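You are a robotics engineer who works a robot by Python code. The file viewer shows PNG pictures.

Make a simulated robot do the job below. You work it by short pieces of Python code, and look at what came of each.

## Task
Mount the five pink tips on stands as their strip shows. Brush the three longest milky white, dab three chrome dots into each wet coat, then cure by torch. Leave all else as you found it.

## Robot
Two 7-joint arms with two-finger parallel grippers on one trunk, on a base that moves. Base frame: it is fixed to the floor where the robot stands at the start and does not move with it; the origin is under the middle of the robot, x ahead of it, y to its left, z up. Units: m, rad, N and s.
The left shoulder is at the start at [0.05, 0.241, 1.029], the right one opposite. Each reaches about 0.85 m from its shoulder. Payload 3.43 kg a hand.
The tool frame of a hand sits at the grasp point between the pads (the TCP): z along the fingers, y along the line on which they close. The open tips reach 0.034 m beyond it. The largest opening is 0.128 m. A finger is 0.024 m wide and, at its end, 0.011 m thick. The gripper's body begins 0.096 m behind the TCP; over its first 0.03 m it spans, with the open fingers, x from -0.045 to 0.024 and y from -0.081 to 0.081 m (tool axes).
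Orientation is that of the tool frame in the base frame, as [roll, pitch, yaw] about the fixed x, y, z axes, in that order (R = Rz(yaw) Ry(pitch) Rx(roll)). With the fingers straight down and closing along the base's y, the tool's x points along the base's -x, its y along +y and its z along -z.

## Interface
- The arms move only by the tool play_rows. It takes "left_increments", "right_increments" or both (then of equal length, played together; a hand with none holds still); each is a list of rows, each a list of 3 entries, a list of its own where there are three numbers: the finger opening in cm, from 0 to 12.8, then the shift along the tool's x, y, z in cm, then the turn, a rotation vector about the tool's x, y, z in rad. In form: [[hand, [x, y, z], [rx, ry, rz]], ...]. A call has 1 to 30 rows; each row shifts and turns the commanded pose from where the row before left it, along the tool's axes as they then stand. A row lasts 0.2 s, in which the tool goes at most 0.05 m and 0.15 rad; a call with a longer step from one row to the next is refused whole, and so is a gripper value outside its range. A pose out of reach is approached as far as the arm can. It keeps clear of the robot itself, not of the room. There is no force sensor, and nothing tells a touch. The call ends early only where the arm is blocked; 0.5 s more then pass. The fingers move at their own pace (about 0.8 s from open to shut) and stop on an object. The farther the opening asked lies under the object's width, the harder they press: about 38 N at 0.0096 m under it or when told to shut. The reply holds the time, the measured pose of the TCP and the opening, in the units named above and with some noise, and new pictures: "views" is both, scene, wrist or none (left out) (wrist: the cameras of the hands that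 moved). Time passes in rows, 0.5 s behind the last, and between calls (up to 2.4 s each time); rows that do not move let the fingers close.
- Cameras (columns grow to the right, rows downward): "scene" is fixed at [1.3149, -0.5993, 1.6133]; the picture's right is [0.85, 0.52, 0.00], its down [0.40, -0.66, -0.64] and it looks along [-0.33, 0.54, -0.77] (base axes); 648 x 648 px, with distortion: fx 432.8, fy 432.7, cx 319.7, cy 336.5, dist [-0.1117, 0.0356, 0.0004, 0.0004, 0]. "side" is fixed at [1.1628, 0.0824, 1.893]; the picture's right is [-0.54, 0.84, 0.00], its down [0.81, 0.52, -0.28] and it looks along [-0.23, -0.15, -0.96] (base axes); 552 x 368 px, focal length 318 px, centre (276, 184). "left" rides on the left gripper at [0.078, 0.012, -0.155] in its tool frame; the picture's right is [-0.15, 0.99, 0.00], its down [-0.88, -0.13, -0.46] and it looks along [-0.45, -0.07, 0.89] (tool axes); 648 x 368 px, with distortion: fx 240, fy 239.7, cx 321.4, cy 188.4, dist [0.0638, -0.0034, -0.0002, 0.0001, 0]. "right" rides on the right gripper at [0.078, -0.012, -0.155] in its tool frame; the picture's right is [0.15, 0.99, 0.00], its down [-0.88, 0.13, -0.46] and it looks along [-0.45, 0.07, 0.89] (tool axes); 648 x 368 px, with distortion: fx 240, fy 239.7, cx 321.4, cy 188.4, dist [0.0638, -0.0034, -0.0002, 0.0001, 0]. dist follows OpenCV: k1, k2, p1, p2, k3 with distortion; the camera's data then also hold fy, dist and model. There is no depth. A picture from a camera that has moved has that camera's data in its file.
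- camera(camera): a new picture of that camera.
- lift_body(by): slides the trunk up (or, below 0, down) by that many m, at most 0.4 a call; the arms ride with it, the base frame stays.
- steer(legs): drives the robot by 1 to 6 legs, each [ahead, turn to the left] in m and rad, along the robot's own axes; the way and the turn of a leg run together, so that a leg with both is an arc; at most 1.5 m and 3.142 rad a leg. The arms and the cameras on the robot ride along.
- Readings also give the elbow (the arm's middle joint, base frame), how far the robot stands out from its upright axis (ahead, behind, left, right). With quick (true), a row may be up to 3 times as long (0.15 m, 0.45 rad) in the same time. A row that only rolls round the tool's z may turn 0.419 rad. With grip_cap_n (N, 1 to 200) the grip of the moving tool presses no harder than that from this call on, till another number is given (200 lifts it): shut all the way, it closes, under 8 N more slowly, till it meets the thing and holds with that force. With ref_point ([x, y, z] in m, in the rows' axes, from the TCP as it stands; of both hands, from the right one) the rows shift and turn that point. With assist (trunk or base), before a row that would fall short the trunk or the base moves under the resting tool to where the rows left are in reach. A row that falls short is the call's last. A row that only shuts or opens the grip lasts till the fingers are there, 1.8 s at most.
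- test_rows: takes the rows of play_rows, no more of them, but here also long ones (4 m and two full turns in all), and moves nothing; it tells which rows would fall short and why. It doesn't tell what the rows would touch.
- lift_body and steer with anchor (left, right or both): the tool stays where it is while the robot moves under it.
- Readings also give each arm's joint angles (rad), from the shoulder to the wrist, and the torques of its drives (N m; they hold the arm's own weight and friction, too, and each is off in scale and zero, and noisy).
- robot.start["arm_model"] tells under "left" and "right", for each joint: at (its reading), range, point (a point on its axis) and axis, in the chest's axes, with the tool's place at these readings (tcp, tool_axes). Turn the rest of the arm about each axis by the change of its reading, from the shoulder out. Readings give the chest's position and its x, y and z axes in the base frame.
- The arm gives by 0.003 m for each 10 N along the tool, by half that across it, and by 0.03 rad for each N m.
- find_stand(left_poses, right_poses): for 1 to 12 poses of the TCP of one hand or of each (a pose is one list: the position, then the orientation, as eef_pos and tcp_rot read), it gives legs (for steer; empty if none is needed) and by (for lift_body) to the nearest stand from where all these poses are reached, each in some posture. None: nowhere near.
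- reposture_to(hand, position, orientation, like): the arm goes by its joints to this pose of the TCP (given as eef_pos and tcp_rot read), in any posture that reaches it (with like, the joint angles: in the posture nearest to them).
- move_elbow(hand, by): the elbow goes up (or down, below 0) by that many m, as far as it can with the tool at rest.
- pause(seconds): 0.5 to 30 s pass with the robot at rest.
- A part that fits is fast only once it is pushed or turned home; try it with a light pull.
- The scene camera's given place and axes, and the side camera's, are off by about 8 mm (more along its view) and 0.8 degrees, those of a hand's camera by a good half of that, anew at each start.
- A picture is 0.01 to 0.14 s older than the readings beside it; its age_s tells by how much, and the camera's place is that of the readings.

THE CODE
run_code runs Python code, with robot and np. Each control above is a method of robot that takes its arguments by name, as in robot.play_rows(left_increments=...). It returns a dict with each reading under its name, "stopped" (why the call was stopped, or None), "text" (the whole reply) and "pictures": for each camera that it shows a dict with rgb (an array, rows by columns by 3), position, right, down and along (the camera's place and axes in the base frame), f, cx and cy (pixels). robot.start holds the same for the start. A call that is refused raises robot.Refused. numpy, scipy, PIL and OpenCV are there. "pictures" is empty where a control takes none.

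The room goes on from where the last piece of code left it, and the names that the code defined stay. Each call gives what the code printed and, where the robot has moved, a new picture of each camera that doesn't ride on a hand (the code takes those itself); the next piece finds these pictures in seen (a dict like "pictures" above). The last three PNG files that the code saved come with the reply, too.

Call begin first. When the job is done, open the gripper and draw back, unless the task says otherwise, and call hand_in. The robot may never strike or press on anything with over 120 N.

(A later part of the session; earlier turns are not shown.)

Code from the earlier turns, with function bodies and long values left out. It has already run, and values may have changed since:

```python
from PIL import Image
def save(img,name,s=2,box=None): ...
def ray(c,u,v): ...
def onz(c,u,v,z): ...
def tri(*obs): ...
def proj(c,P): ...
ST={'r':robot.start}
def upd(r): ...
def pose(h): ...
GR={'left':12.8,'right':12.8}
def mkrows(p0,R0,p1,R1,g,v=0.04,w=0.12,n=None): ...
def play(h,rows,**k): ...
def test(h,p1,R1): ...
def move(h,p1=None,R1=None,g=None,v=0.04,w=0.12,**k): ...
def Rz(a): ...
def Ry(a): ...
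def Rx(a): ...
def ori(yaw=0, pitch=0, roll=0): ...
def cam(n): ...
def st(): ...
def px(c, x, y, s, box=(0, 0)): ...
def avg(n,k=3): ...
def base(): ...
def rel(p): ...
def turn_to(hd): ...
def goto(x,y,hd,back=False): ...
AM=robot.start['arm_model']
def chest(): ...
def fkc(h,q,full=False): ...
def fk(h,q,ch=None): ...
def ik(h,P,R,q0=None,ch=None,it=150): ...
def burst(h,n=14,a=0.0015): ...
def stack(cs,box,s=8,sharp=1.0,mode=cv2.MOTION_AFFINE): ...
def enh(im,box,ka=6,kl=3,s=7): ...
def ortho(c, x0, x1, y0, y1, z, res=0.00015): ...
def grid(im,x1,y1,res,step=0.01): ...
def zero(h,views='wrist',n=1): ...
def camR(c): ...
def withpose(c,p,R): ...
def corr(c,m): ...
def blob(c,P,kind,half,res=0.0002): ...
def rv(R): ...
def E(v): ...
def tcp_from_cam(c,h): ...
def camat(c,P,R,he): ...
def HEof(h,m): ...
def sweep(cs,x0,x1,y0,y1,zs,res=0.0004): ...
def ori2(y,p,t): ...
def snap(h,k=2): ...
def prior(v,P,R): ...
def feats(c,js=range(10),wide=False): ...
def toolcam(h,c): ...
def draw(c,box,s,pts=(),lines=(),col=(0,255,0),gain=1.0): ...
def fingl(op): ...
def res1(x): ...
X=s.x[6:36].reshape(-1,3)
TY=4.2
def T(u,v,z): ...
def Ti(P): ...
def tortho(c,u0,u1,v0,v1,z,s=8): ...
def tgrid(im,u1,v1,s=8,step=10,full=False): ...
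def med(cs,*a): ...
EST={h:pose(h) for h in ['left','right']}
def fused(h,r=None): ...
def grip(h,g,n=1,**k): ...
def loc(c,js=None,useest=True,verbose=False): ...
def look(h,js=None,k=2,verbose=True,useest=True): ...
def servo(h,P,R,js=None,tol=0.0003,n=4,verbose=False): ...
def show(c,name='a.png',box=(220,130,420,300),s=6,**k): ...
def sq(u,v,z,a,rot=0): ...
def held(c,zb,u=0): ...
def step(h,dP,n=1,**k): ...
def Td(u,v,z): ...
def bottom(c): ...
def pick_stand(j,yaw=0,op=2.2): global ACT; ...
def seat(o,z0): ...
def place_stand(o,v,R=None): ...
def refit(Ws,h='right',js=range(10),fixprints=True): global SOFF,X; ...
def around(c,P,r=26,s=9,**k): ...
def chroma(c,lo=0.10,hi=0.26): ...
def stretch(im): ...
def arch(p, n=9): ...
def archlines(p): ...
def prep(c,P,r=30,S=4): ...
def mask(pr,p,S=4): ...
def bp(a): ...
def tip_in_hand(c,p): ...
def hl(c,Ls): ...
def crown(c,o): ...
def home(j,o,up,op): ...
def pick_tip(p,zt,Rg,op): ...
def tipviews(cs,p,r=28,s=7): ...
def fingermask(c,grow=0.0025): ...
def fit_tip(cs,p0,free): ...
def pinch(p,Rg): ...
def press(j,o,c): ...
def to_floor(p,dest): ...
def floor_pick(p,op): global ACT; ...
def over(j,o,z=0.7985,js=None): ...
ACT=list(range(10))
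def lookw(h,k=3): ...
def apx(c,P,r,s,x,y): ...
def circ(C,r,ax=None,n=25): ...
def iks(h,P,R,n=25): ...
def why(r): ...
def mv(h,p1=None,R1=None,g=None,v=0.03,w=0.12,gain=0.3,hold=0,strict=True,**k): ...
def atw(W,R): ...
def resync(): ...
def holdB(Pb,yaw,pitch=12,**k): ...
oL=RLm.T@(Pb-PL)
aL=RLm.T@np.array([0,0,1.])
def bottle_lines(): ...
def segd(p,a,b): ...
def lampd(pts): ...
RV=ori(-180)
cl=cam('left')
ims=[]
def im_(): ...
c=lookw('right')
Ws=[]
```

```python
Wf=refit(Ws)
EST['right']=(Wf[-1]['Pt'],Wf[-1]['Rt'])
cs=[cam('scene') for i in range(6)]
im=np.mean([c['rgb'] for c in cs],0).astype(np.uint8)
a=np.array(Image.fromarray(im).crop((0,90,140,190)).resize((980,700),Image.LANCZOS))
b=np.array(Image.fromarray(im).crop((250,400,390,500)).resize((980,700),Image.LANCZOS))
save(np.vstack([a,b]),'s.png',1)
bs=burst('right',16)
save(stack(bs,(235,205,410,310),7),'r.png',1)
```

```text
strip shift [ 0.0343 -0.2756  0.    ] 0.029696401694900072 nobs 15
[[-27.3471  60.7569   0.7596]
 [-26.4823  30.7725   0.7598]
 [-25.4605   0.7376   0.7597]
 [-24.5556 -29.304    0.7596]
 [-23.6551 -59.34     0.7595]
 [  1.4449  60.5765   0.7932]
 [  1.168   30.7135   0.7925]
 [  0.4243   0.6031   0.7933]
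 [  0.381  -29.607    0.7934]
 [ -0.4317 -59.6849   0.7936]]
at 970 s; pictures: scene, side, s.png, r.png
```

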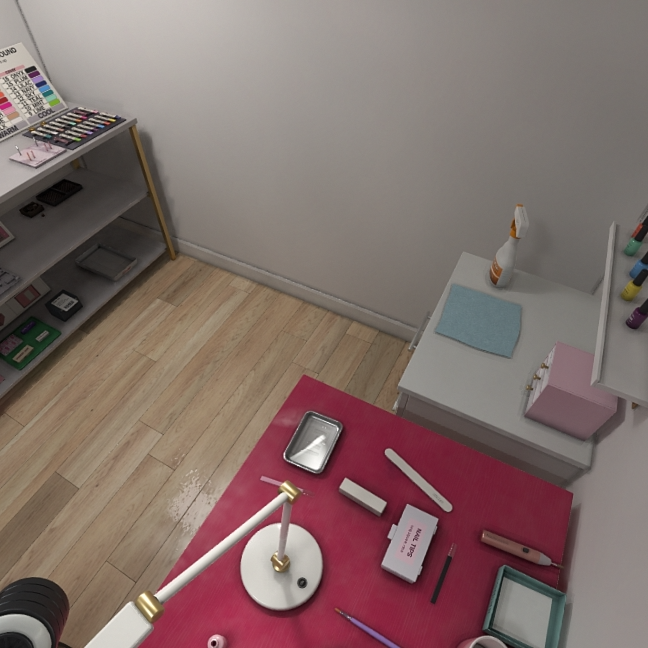

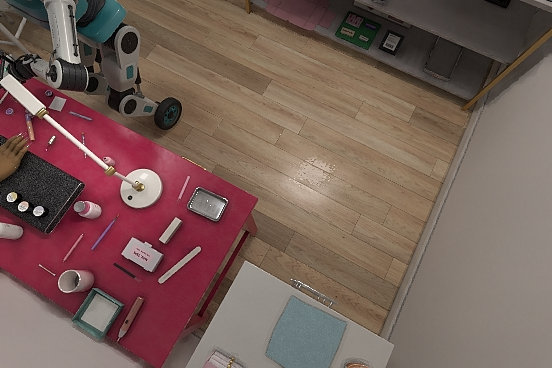

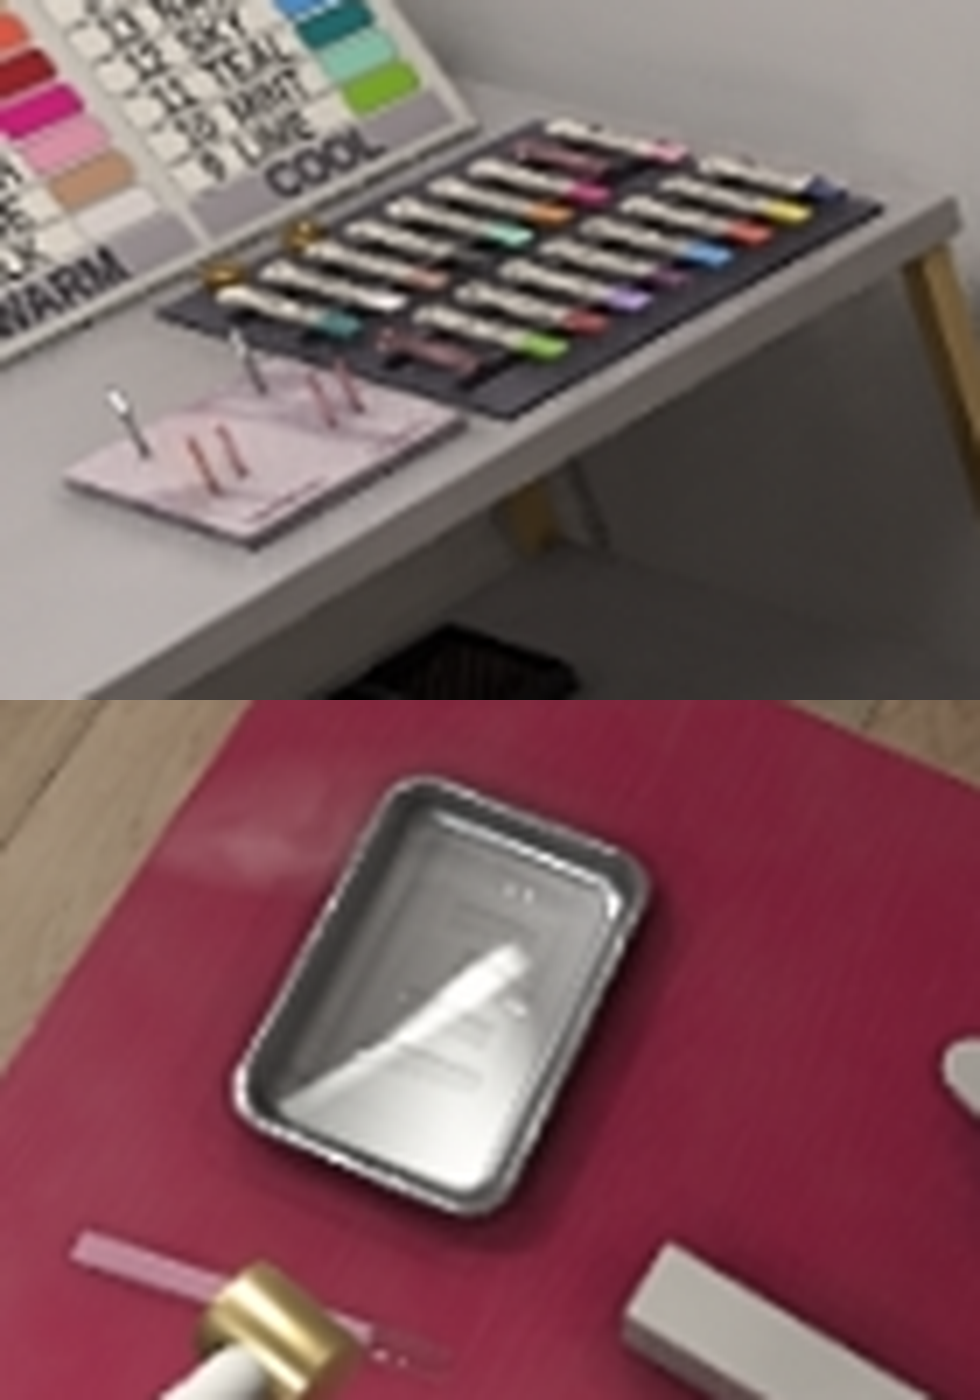

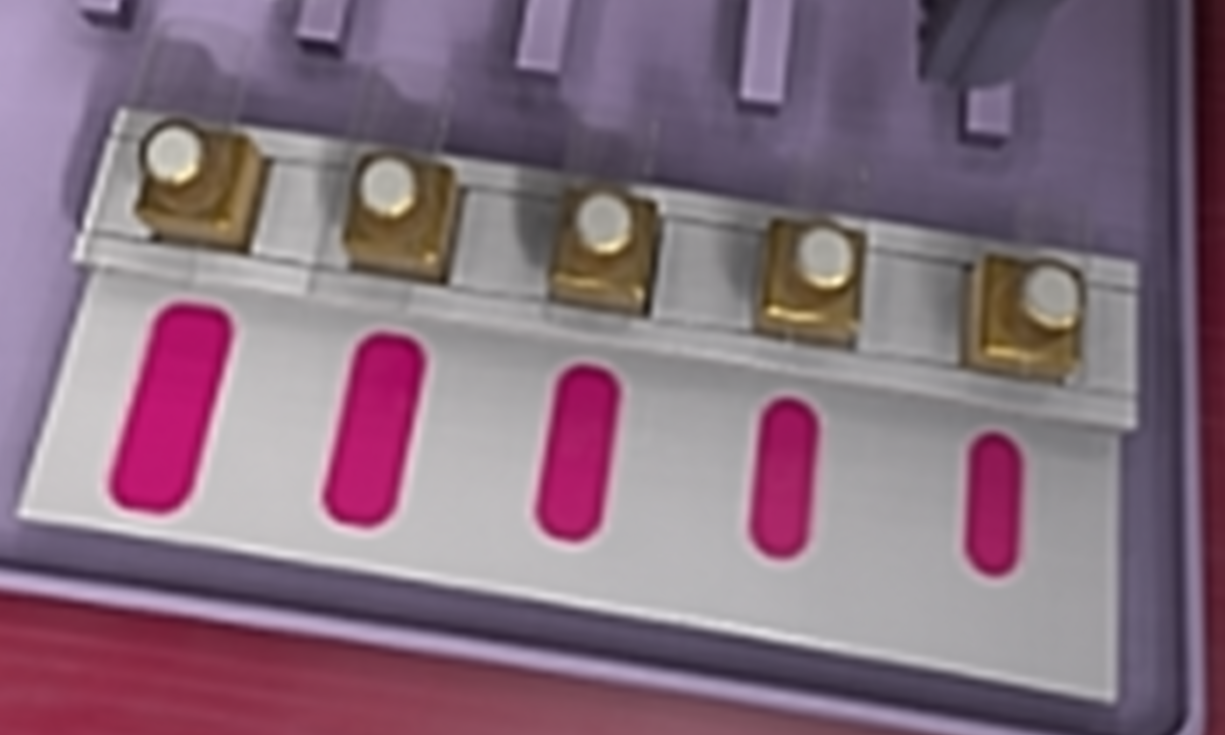

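```python
lines,C=bottle_lines();print(C,oL,aL,fused('left')[1]@aL)
st()
for yaw in (-200,-150,-100,-50,0,30):
    q,e,pts=ik('right',C+[0,0,0.06],ori(yaw),q0=np.array(ST['r']['right_joint angles'])+np.array([0,0,0,0,0,0,-np.radians(yaw-4)]));print(yaw,q.round(2),round(e,5))
print(AM['right']['range'])
mv('right',T(25,20,0.98),ori(-30),v=0.03,g=4)
mv('right',C+[0.0,-0.02,0.125],ori(-30),v=0.03)
ca=lookw('right')
mv('right',C+[-0.01,-0.0,0.125],ori(-150),v=0.03,w=0.14)
cb=lookw('right')
lines,C=bottle_lines()
save(np.hstack([around(ca,C+[0,0,0.03],50,6,lines=lines,gain=1.4),around(cb,C+[0,0,0.03],50,6,lines=lines,gain=1.4)]),'r.png',1)
```

```text
[ 1.1774 -1.2089  0.8524] [ 0.0009 -0.0002  0.014 ] [ 0.9659  0.002  -0.2588] [-0.0012  0.0003  1.    ]
clock 970.3
left_eef_pos [1.1687, -1.1981, 0.8551]
left_tcp_rot [3.137, -1.31, -0.867]
left_opening 0.0253
left_joint angles [1.258, 0.712, -2.091, 2.14, -0.752, -0.696, -1.204]
left_elbow [1.0155, -0.7573, 1.0515]
right_eef_pos [1.1662, -1.4109, 0.864]
right_tcp_rot [-3.141, -0.002, -3.072]
right_opening 0.0697
right_joint angles [1.571, 0.949, -1.702, 2.021, -1.625, 1.456, -2.094]
right_elbow [1.0198, -1.67, 1.1364]
robot x, y, heading [0.7489, -1.1994, 0.04]
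chest position [0.7507, -1.1986, 1.1384]
stands out [0.458, 0.28, 0.5, 0.545]
-200 [ 1.63  0.32 -1.61  1.7  -1.52  1.54  1.77] 0.0
-150 [ 1.63  0.32 -1.61  1.7  -1.52  1.54  0.9 ] 0.0
-100 [ 1.63  0.32 -1.61  1.7  -1.52  1.54  0.03] 0.0
-50 [ 1.63  0.32 -1.61  1.7  -1.52  1.54 -0.84] 0.0
0 [ 1.63  0.32 -1.61  1.7  -1.52  1.54 -1.72] 0.0
30 [ 1.63  0.32 -1.61  1.7  -1.52  1.54 -2.24] 0.0
[[-1.15192, 2.96706], [-0.40143, 2.56563], [-2.56563, 2.56563], [0.03491, 2.51327], [-2.86234, 2.86234], [-2.00713, 2.00713], [-3.00197, 3.00197]]
at 979 s; pictures: scene, side, r.png
```

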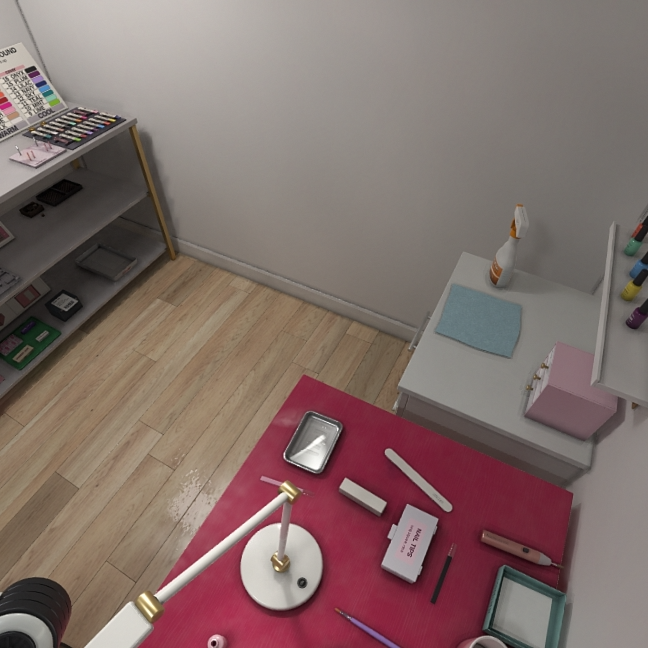

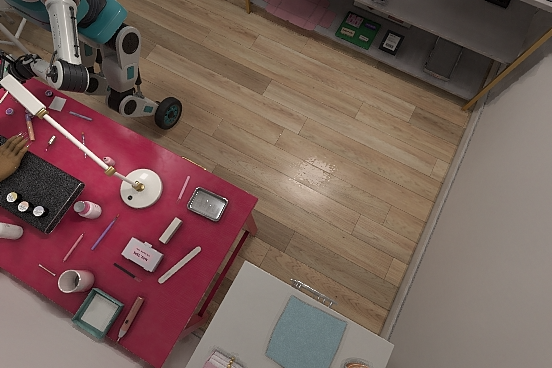

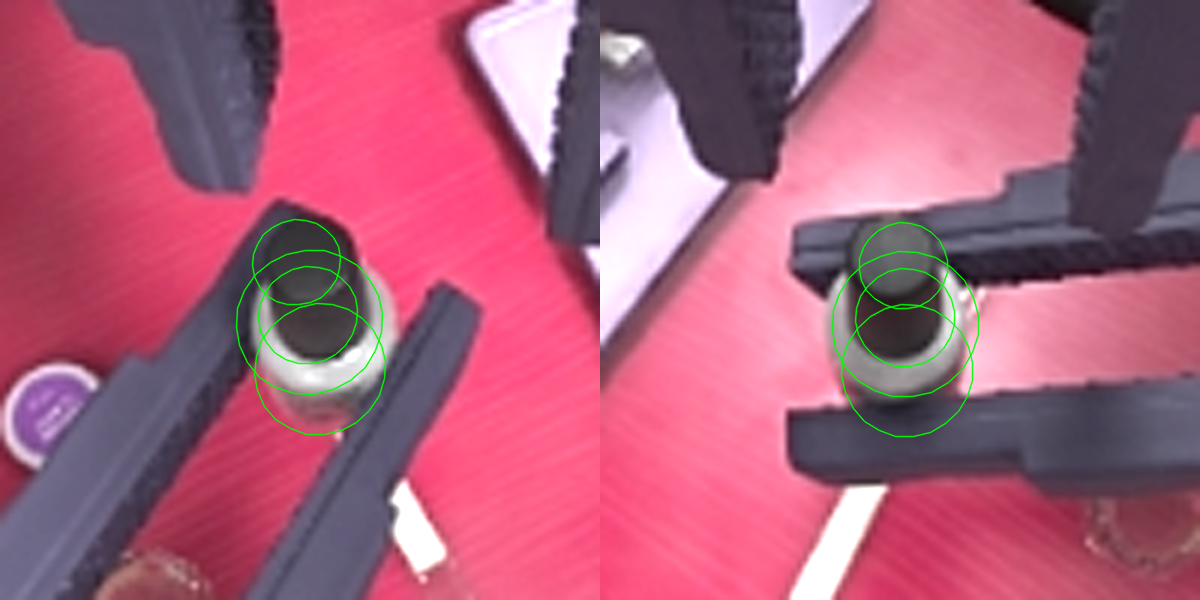

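```python
CT=C+[0,0,0.04]
save(np.hstack([around(ca,CT,26,12,gain=2.0),around(cb,CT,26,12,gain=2.0)]),'r.png',1)
p,res=tri(apx(ca,C+[0,0,0.03],50,6,306,255),apx(cb,C+[0,0,0.03],50,6,295,255));print(p,res,p-C)
C2=p-[0,0,0.055]
def blines(C,a=np.array([0,0,1.])): return [circ(C+a*0.055,0.0072,a),circ(C+a*0.024,0.009,a),circ(C+a*0.018,0.0135,a)]
save(np.hstack([around(ca,CT,26,12,gain=2.0,lines=blines(C2)),around(cb,CT,26,12,gain=2.0,lines=blines(C2))]),'r2.png',1)
```

```text
[ 1.1772 -1.21    0.9085] [0.0, 0.0] [-0.0001 -0.0017  0.0565]
at 979 s; pictures: r.png, r2.png
```

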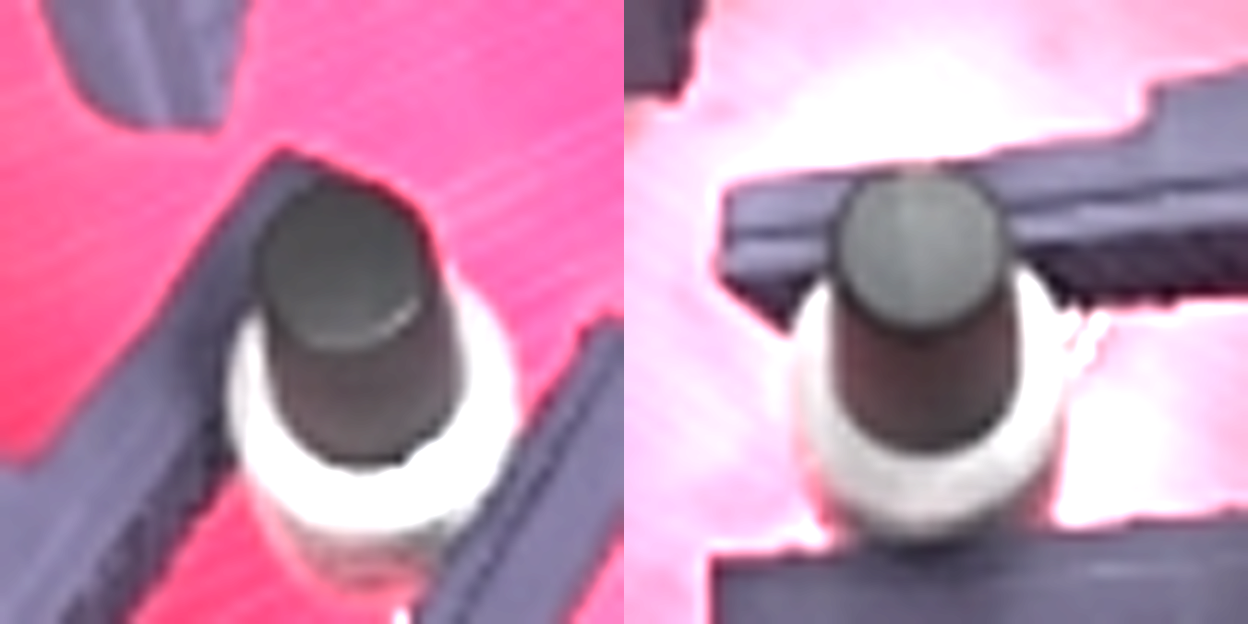

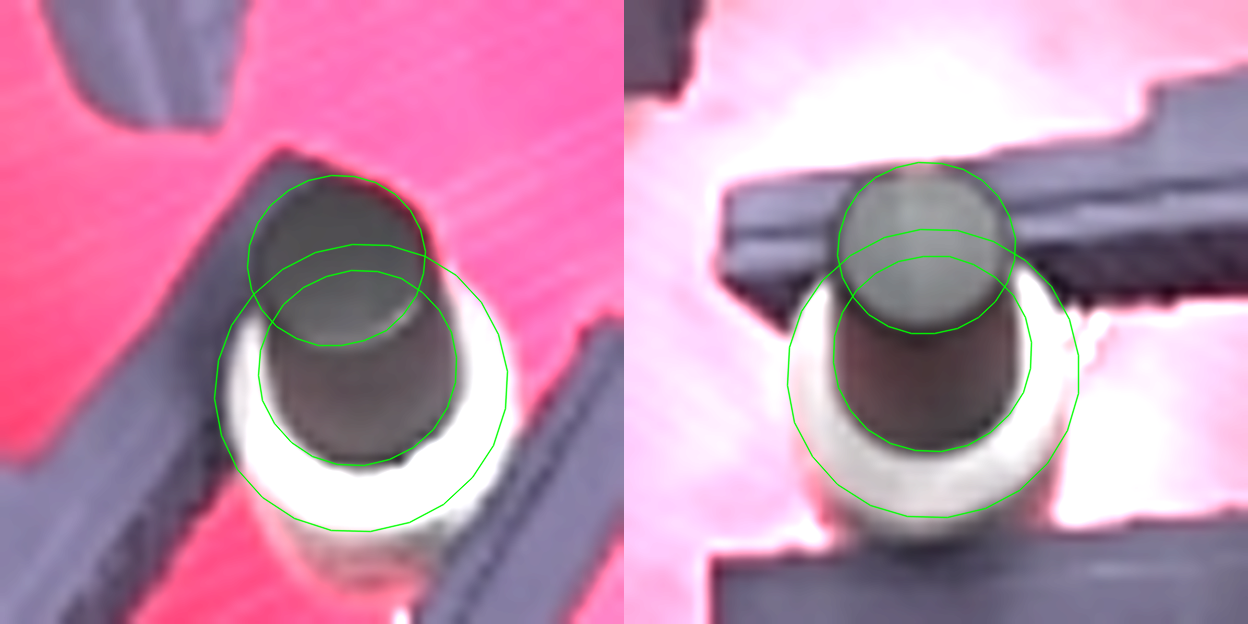

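```python
pt,res=tri(apx(ca,CT,26,12,343,262),apx(cb,CT,26,12,297,249));print(pt,res)
pb,res=tri(apx(ca,CT,26,12,368,372),apx(cb,CT,26,12,302,358));print(pb,res)
CB=np.r_[(pt[:2]+pb[:2])/2,pt[2]-0.055];print(CB)
mv('right',CB+[0,0,0.11],ori(-245),v=0.02,w=0.14,g=3.2)
c1=lookw('right')
mv('right',CB+[0,0,0.062],ori(-245),v=0.012,hold=1)
c2=lookw('right');print(c2['Pt']-CB,c2['q'])
save(np.hstack([around(c1,CT,36,8,gain=1.6,lines=blines(CB)),around(c2,CT,36,8,gain=1.6,lines=blines(CB))]),'r.png',1)
cl=cam('left');save(cl['rgb'],'l.png',4,(220,40,420,240))
```

```text
[ 1.1773 -1.2105  0.907 ] [0.0, 0.0]
[ 1.1773 -1.2108  0.8741] [0.0001, 0.0001]
[ 1.1773 -1.2107  0.852 ]
[-0.0008  0.0004  0.062 ] [ 1.955  0.257 -1.962  1.709 -1.229  1.257  2.499]
at 984 s; pictures: scene, side, r.png, l.png
```

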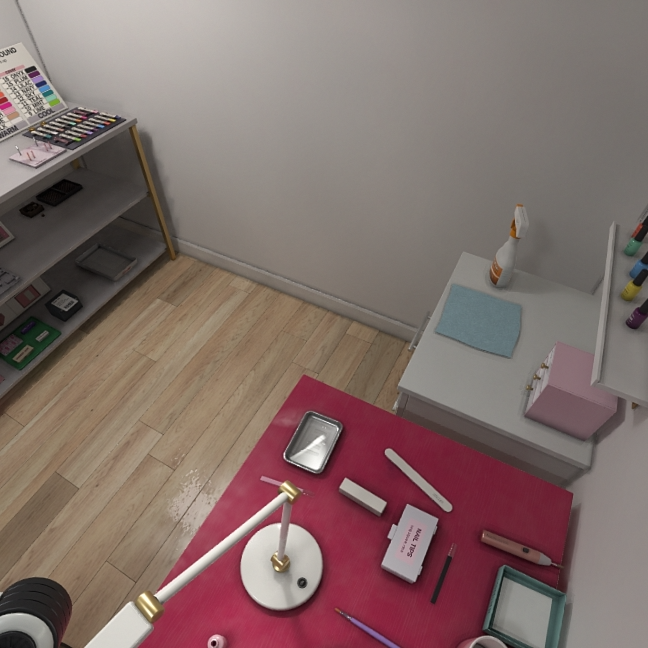

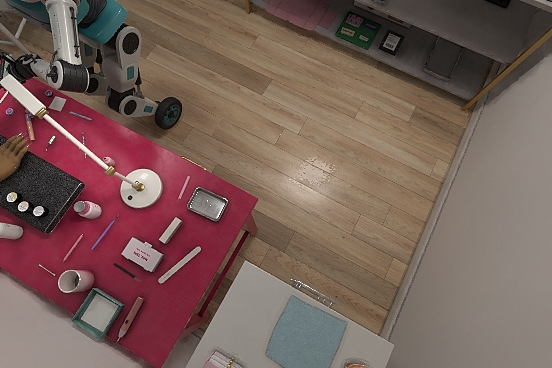

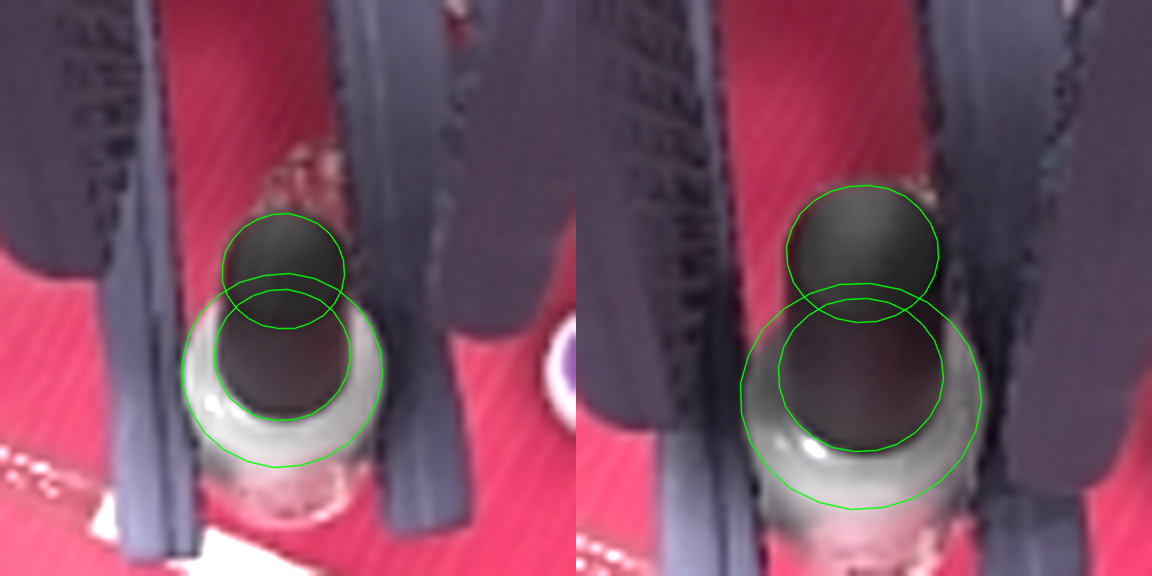

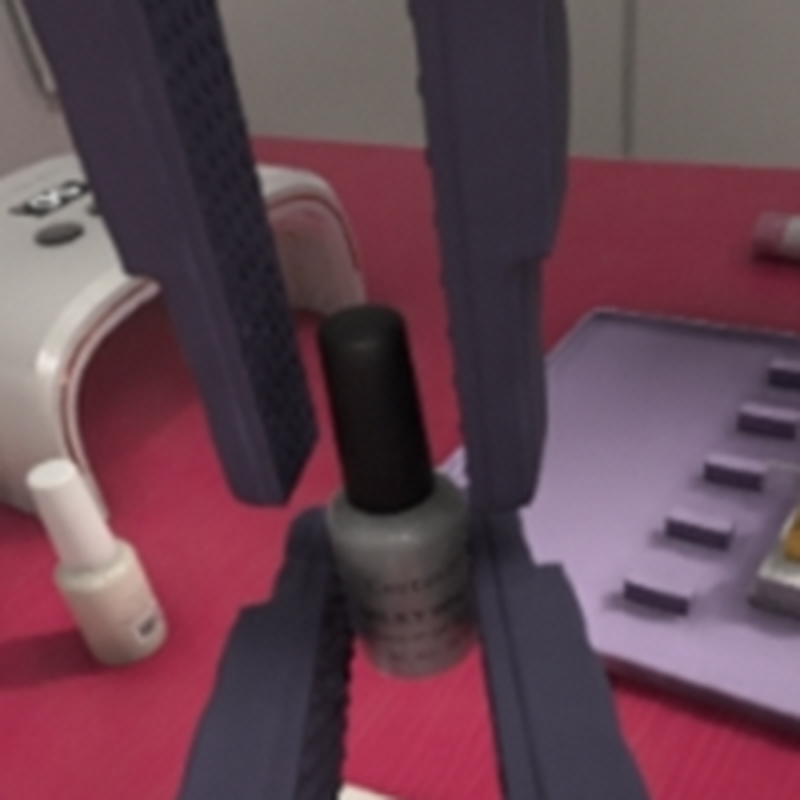

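```python
mv('right',CB+[0,0,0.062],ori(-245),v=0.012,gain=0)
print(grip('right',0,1,grip_cap_n=36));zero('right','none',2)
def lim(): 
    c=cam('left');return c['rgb'][100:220,270:370]
ims=[lim()];print(ST['r']['right_joint torques'],ST['r']['right_eef_pos'],ST['r']['right_opening'])
def twist(deg,dz=0,w=0.1):
    n=int(np.ceil(abs(np.radians(deg))/w));P,R=EST['right']
    rows=[[GR['right'],[0,0,-dz*100/n],[0,0,-np.radians(deg)/n]]]*n
    r=play('right',rows);EST['right']=(P-R[:,2]*dz,R@Rz(-deg))
    Rm=fused('right')[1]
    print('yaw',np.degrees(np.arctan2(-Rm[1,0],-Rm[0,0])).round(1),'lag',rv(Rm.T@EST['right'][1]).round(3),'P',((np.array(r['right_eef_pos'])-CB)*1000).round(1),'L',r['left_eef_pos'],r['right_joint torques'],r['right_opening'],r.get('stopped'))
for d in (10,20,30,45):
    twist(d,dz=0.002*d/360,w=0.06);ims.append(lim())
save(np.hstack(ims),'l.png',3)
```

```text
0.0166
[12.28, 1.4, 6.05, -1.83, 0.21, 0.06, 0.06] [1.1761, -1.2096, 0.9135] 0.0166
yaw 124.6 lag [-0.005  0.003 -0.007] P [-0.1  1.  60.8] L [1.167, -1.1988, 0.8544] [11.81, 0.71, 5.66, -1.94, 0.37, 0.44, -0.14] 0.0161 None
yaw 144.4 lag [-0.005  0.002 -0.01 ] P [ 1.2  0.5 60.4] L [1.1674, -1.1985, 0.8543] [11.6, 1.88, 6.07, -1.29, 0.1, 0.28, -0.14] 0.0161 None
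yaw 174.6 lag [-0.009  0.001 -0.008] P [ 1.3  0.6 60.8] L [1.1673, -1.1986, 0.8544] [11.78, 1.71, 6.11, -1.73, 0.2, 0.2, 0.02] 0.0161 None
yaw -140.3 lag [-0.004 -0.001 -0.005] P [ 1.4  0.9 62.4] L [1.1683, -1.1985, 0.8543] [11.81, 0.62, 5.68, -1.59, 0.03, 0.16, 0.08] 0.0161 None
at 994 s; pictures: scene, side, l.png
```

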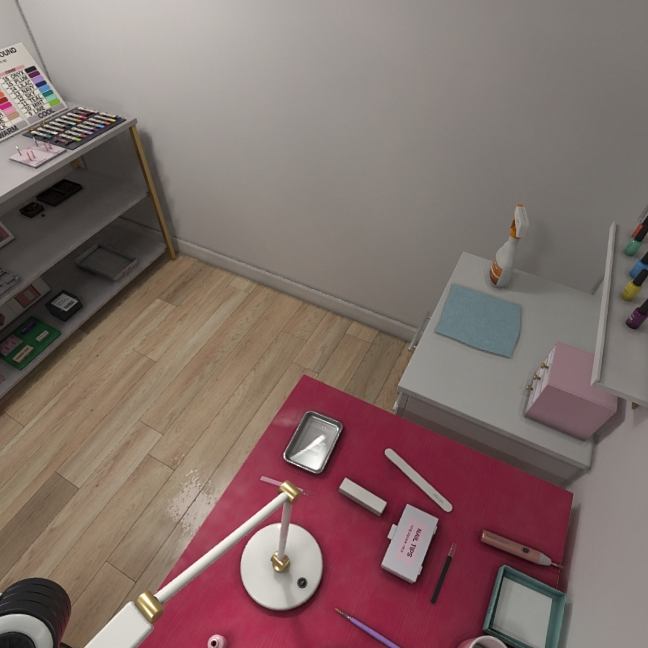

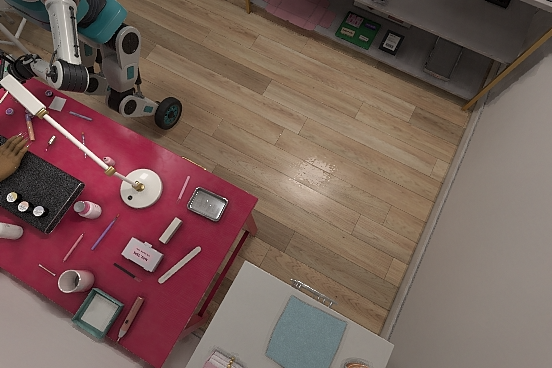

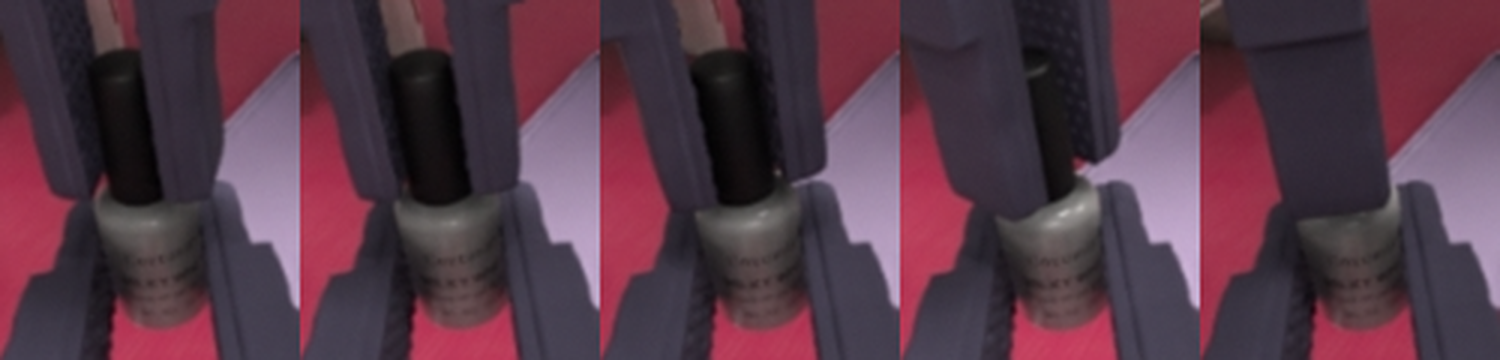

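```python
ims=[]
for d in (55,55,55):
    twist(d,dz=0.0025*d/360,w=0.12);ims.append(lim())
for i in range(3):
    r=step('right',[0,0,0.0012]);r=zero('right','none',1)
    print(((np.array(r['right_eef_pos'])-CB)*1000).round(1),(EST['right'][0]-CB).round(4),r['left_eef_pos'],r['right_joint torques'],r['left_joint torques'])
ims.append(lim())
save(np.hstack(ims),'l.png',3)
```

```text
yaw -85.3 lag [-0.001 -0.001 -0.005] P [ 1.   1.4 62.6] L [1.1684, -1.1984, 0.854] [12.15, 0.96, 5.2, -1.34, -0.17, 0.15, 0.0] 0.0161 None
yaw -29.9 lag [ 0.002 -0.009  0.002] P [ 1.1  0.7 62.9] L [1.1686, -1.1986, 0.8539] [11.35, 1.79, 5.35, -1.1, -0.32, 0.26, 0.0] 0.0161 None
yaw 25.0 lag [ 0.007 -0.004 -0.001] P [ 0.4  0.9 61.8] L [1.1689, -1.1978, 0.8541] [10.85, 1.2, 5.17, -0.66, -0.31, -0.13, -0.01] 0.0161 None
[ 1.6 -0.8 62.8] [0.     0.     0.0649] [1.1688, -1.1982, 0.8546] [12.02, 0.55, 5.72, -1.04, -0.26, 0.02, 0.02] [11.1, -0.39, 5.07, 3.63, -1.29, -0.46, 0.11]
[ 0.5  0.4 63.6] [0.     0.     0.0661] [1.1694, -1.1997, 0.8551] [12.67, 0.59, 6.41, -1.44, -0.4, -0.17, 0.1] [10.16, -0.22, 4.17, 3.68, -1.02, -0.15, 0.06]
[ 0.2  0.4 64. ] [0.     0.     0.0673] [1.1691, -1.1998, 0.8555] [13.44, 1.26, 7.06, -1.63, -0.32, -0.19, 0.05] [10.01, -0.19, 3.4, 3.21, -0.69, 0.06, 0.08]
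at 1002 s; pictures: scene, side, l.png
```

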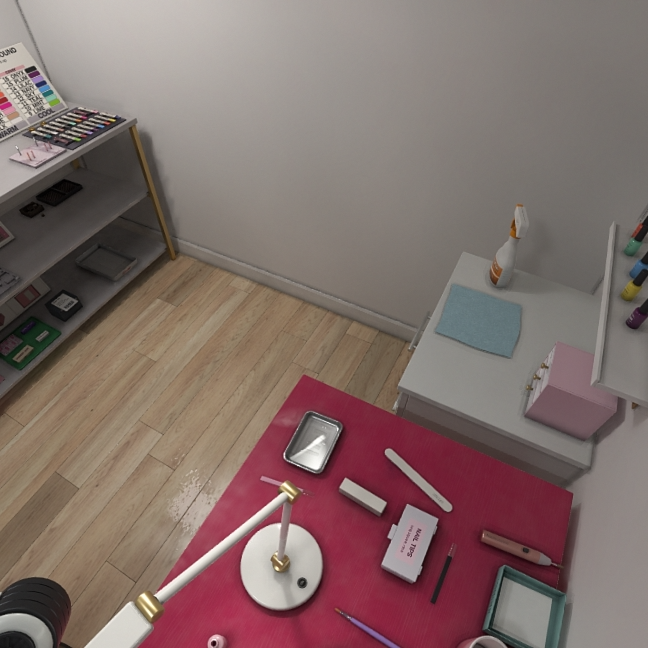

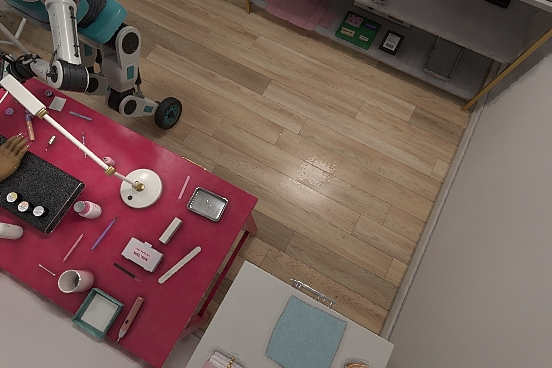

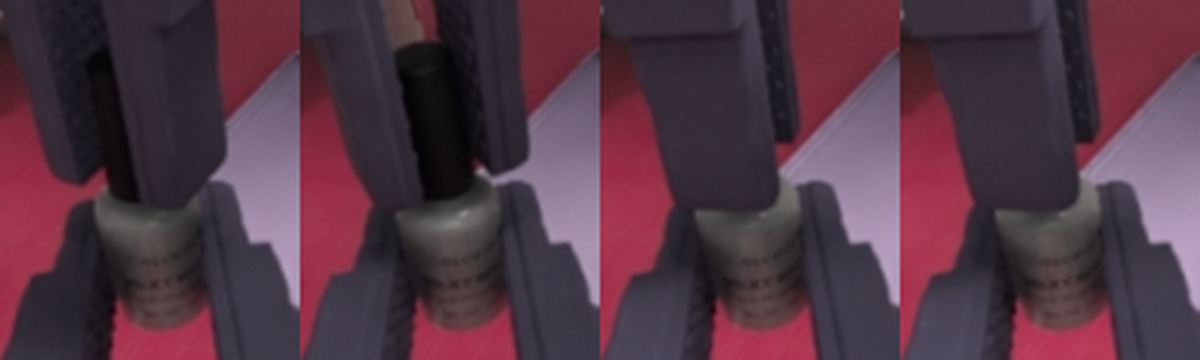

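```python
step('right',[0,0,-0.0036],2)
grip('right',3.2,1)
twist(-270,w=0.25)
c=lookw('right')
mv('right',CB+[0,0,0.0635],ori(-245),gain=0,hold=1)
print(grip('right',0,1));zero('right','none',2)
ims=[lim()]
def pull(d=0.003):
    r=ST['r'];t0=np.array(r['right_joint torques']);l0=np.array(r['left_joint torques']);z0=r['right_eef_pos'][2];zl=r['left_eef_pos'][2]
    step('right',[0,0,d],2);r=zero('right','none',1)
    print('pull: dz R %.1f dz L %.1f'%((r['right_eef_pos'][2]-z0)*1e3,(r['left_eef_pos'][2]-zl)*1e3),(np.array(r['right_joint torques'])-t0)[[0,2]].round(1),(np.array(r['left_joint torques'])-l0)[[0,2]].round(1))
for d in (60,60):
    twist(d,dz=0.0025*d/360,w=0.12);ims.append(lim())
pull();ims.append(lim())
save(np.hstack(ims),'l.png',3)
```

```text
yaw 114.9 lag [-0.002  0.006 -0.003] P [ 0.6 -0.1 60.7] L [1.1675, -1.1979, 0.8548] [12.54, 1.09, 6.15, -2.37, 0.03, 0.04, 0.05] 0.0322 None
0.0159
yaw 174.6 lag [-0.001 -0.004 -0.007] P [ 1.3  1.3 62.7] L [1.1674, -1.1978, 0.8549] [12.29, 1.95, 6.19, -1.36, 0.17, 0.1, 0.04] 0.0162 None
yaw -125.2 lag [-0.002 -0.004 -0.003] P [ 0.8  0.4 63.9] L [1.1686, -1.1985, 0.8546] [12.28, 1.9, 5.6, -1.2, -0.13, 0.33, 0.12] 0.0162 None
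pull: dz R 0.5 dz L 1.8 [2.  1.2] [-1.  -1.6]
at 1015 s; pictures: scene, side, l.png
```

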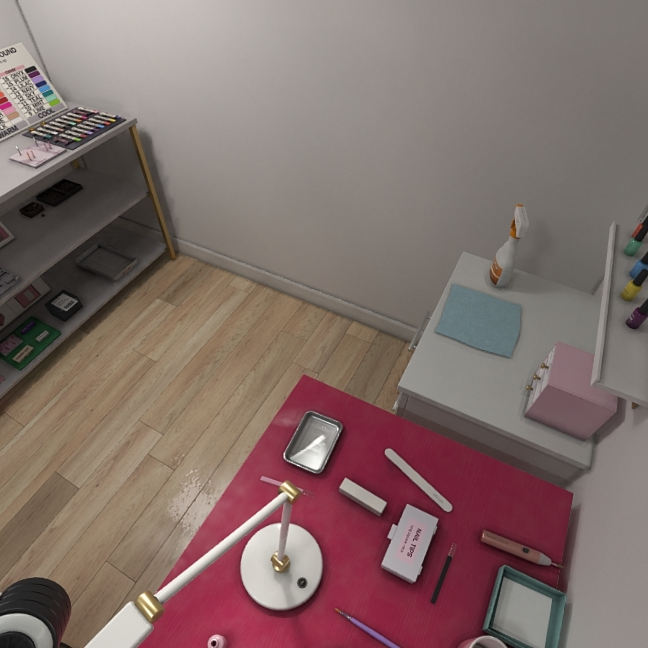

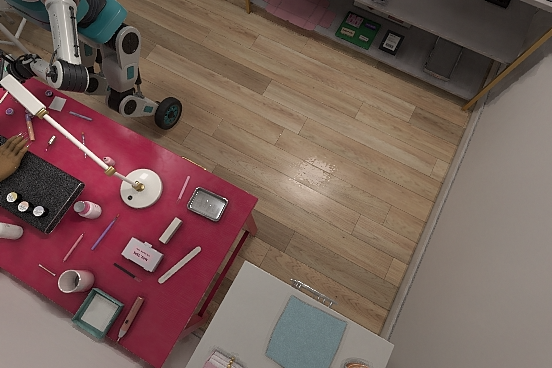

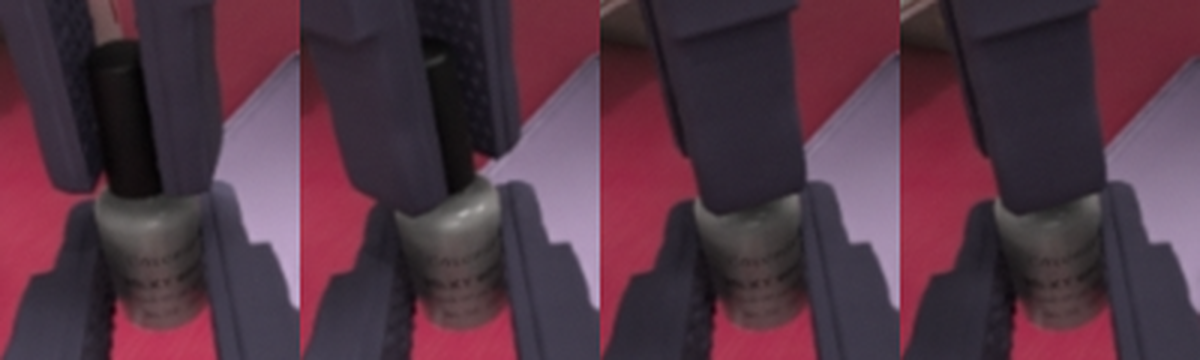

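```python
step('right',[0,0,-0.0015],1)
ims=[]
for d in (50,50,50):
    twist(d,dz=0.0028*d/360,w=0.12);ims.append(lim())
pull();ims.append(lim())
save(np.hstack(ims),'l.png',3)
```

```text
yaw -75.1 lag [-0.001  0.001 -0.003] P [-0.5  0.9 63.2] L [1.1686, -1.1981, 0.8553] [13.07, 1.28, 6.76, -1.51, -0.02, 0.26, 0.01] 0.0162 None
yaw -25.0 lag [ 0.004  0.    -0.   ] P [-0.7  1.5 65. ] L [1.1688, -1.1986, 0.8552] [12.37, 1.74, 6.34, -0.98, -0.17, 0.32, -0.01] 0.0162 None
yaw 24.7 lag [-0.003  0.003 -0.005] P [ 0.7  1.1 65.5] L [1.1688, -1.198, 0.8552] [12.01, 0.45, 5.96, -0.81, -0.08, -0.17, 0.02] 0.0162 None
pull: dz R 1.5 dz L 0.7 [1.4 1.2] [-1.2 -1.7]
at 1023 s; pictures: scene, side, l.png
```

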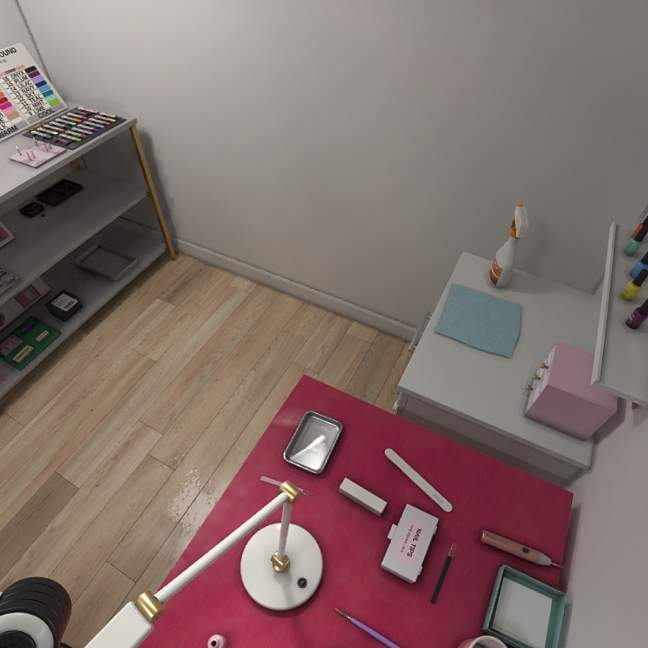

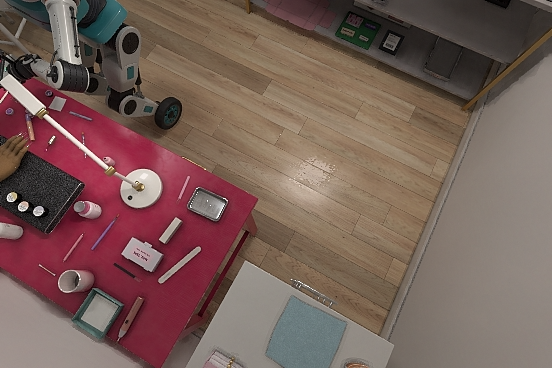

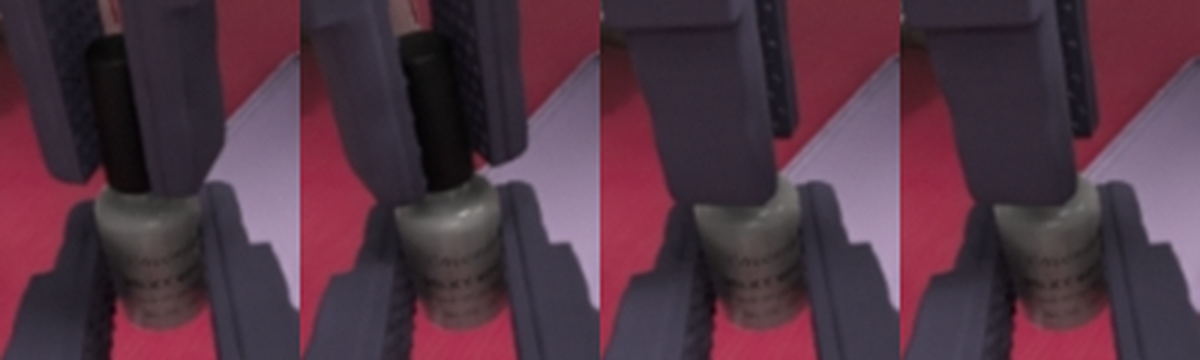

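```python
step('right',[0,0,-0.0042],2)
grip('right',3.2,1)
twist(-270,w=0.25)
c=lookw('right')
mv('right',CB+[0,0,0.0655],ori(-245),gain=0,hold=1)
print(grip('right',0,1));zero('right','none',2)
ims=[lim()]
step('right',[0,0,0.001],1)
for d in (45,45,45,50):
    twist(d,dz=0.0028*d/360,w=0.12);ims.append(lim())
pull();ims.append(lim())
save(np.hstack(ims),'l.png',2.5)
```

```text
yaw 114.7 lag [-0.003 -0.002 -0.005] P [-0.2  0.9 64.1] L [1.1691, -1.1991, 0.8555] [12.89, 1.31, 5.82, -2.21, -0.06, -0.15, 0.12] 0.0316 None
0.0155
yaw 159.9 lag [ 0.003 -0.001 -0.002] P [ 0.5 -0.  66. ] L [1.1686, -1.1996, 0.8555] [11.84, 1.8, 5.94, -0.7, 0.23, 0.26, 0.02] 0.0155 None
yaw -154.8 lag [ 0.001 -0.001  0.003] P [ 0.8  0.3 65.7] L [1.1688, -1.1997, 0.8553] [12.03, 1.74, 5.91, -0.42, 0.25, 0.51, -0.01] 0.0155 None
yaw -110.0 lag [ 0.002 -0.002  0.   ] P [ 0.  -0.1 66.2] L [1.1674, -1.2006, 0.8554] [12.58, 2.12, 5.63, -0.77, 0.32, 0.78, -0.05] 0.0155 None
yaw -59.7 lag [-0.003 -0.006  0.006] P [ 0.3 -0.2 65.7] L [1.1694, -1.1991, 0.8552] [11.96, 1.76, 5.74, -1.08, 0.21, 0.93, 0.02] 0.0155 None
pull: dz R 3.1 dz L -1.1 [1.4 0.7] [-0.6 -0.5]
at 1040 s; pictures: scene, side, l.png
```

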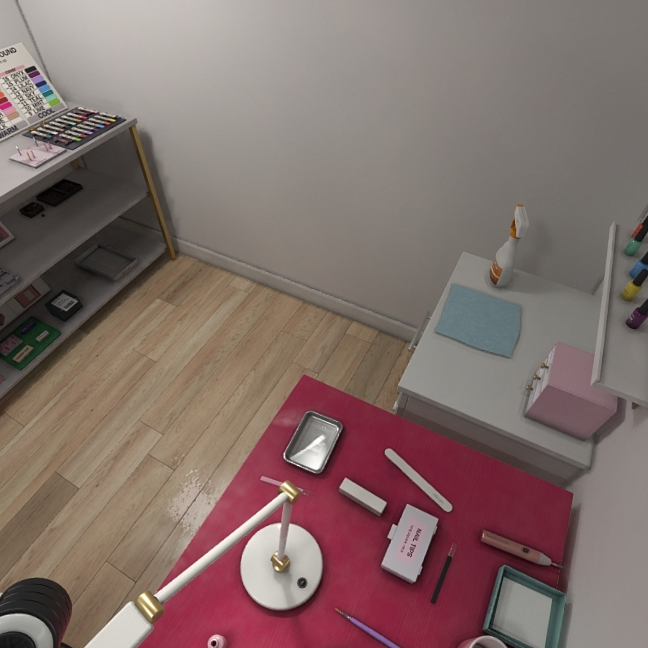

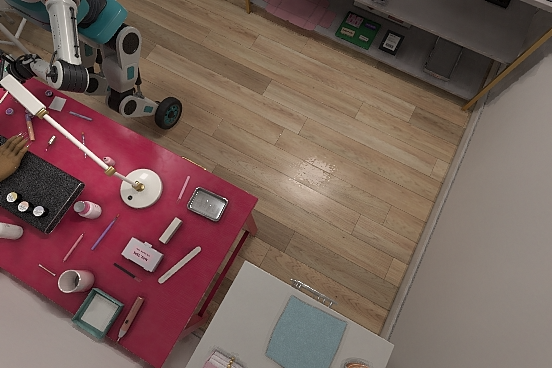

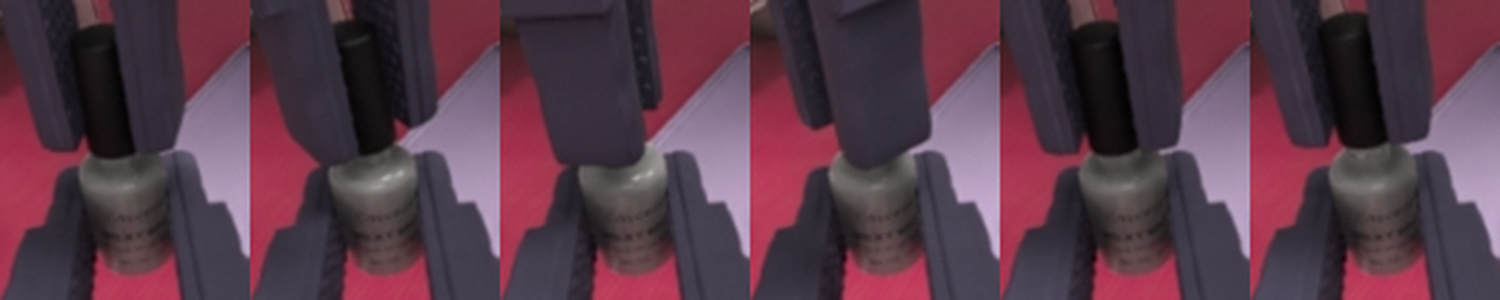

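```python
ims=[]
PFREE=EST['right'][0].copy();RFREE=EST['right'][1].copy();print(PFREE-CB)
def lim2(): return cam('left')['rgb'][20:220,255:375]
for z in (0.082,0.095,0.108,0.120):
    mv('right',CB+[0,0,z],ori(-60),v=0.004,gain=0.2);ims.append(lim2())
    print(ST['r']['right_eef_pos'],ST['r']['left_eef_pos'],ST['r']['right_joint torques'])
save(np.hstack(ims),'l.png',3)
c=lookw('right');save(c['rgb'][::-1,::-1].copy(),'r.png',6,(260,150,400,290))
```

```text
[0.     0.     0.0709]
[1.1773, -1.2102, 0.9327] [1.1689, -1.1998, 0.8558] [13.28, 0.56, 6.58, -1.5, 0.11, 0.23, 0.02]
[1.1796, -1.21, 0.946] [1.1689, -1.2001, 0.8556] [13.36, 1.21, 5.65, -1.15, -0.23, 0.32, 0.14]
[1.1765, -1.2113, 0.9592] [1.1691, -1.1996, 0.8556] [12.97, 0.37, 6.15, -1.71, 0.17, 0.01, 0.03]
[1.1773, -1.2112, 0.9701] [1.1688, -1.1997, 0.8558] [12.98, 1.01, 6.58, -1.43, 0.17, -0.02, 0.06]
at 1045 s; pictures: scene, side, l.png, r.png
```

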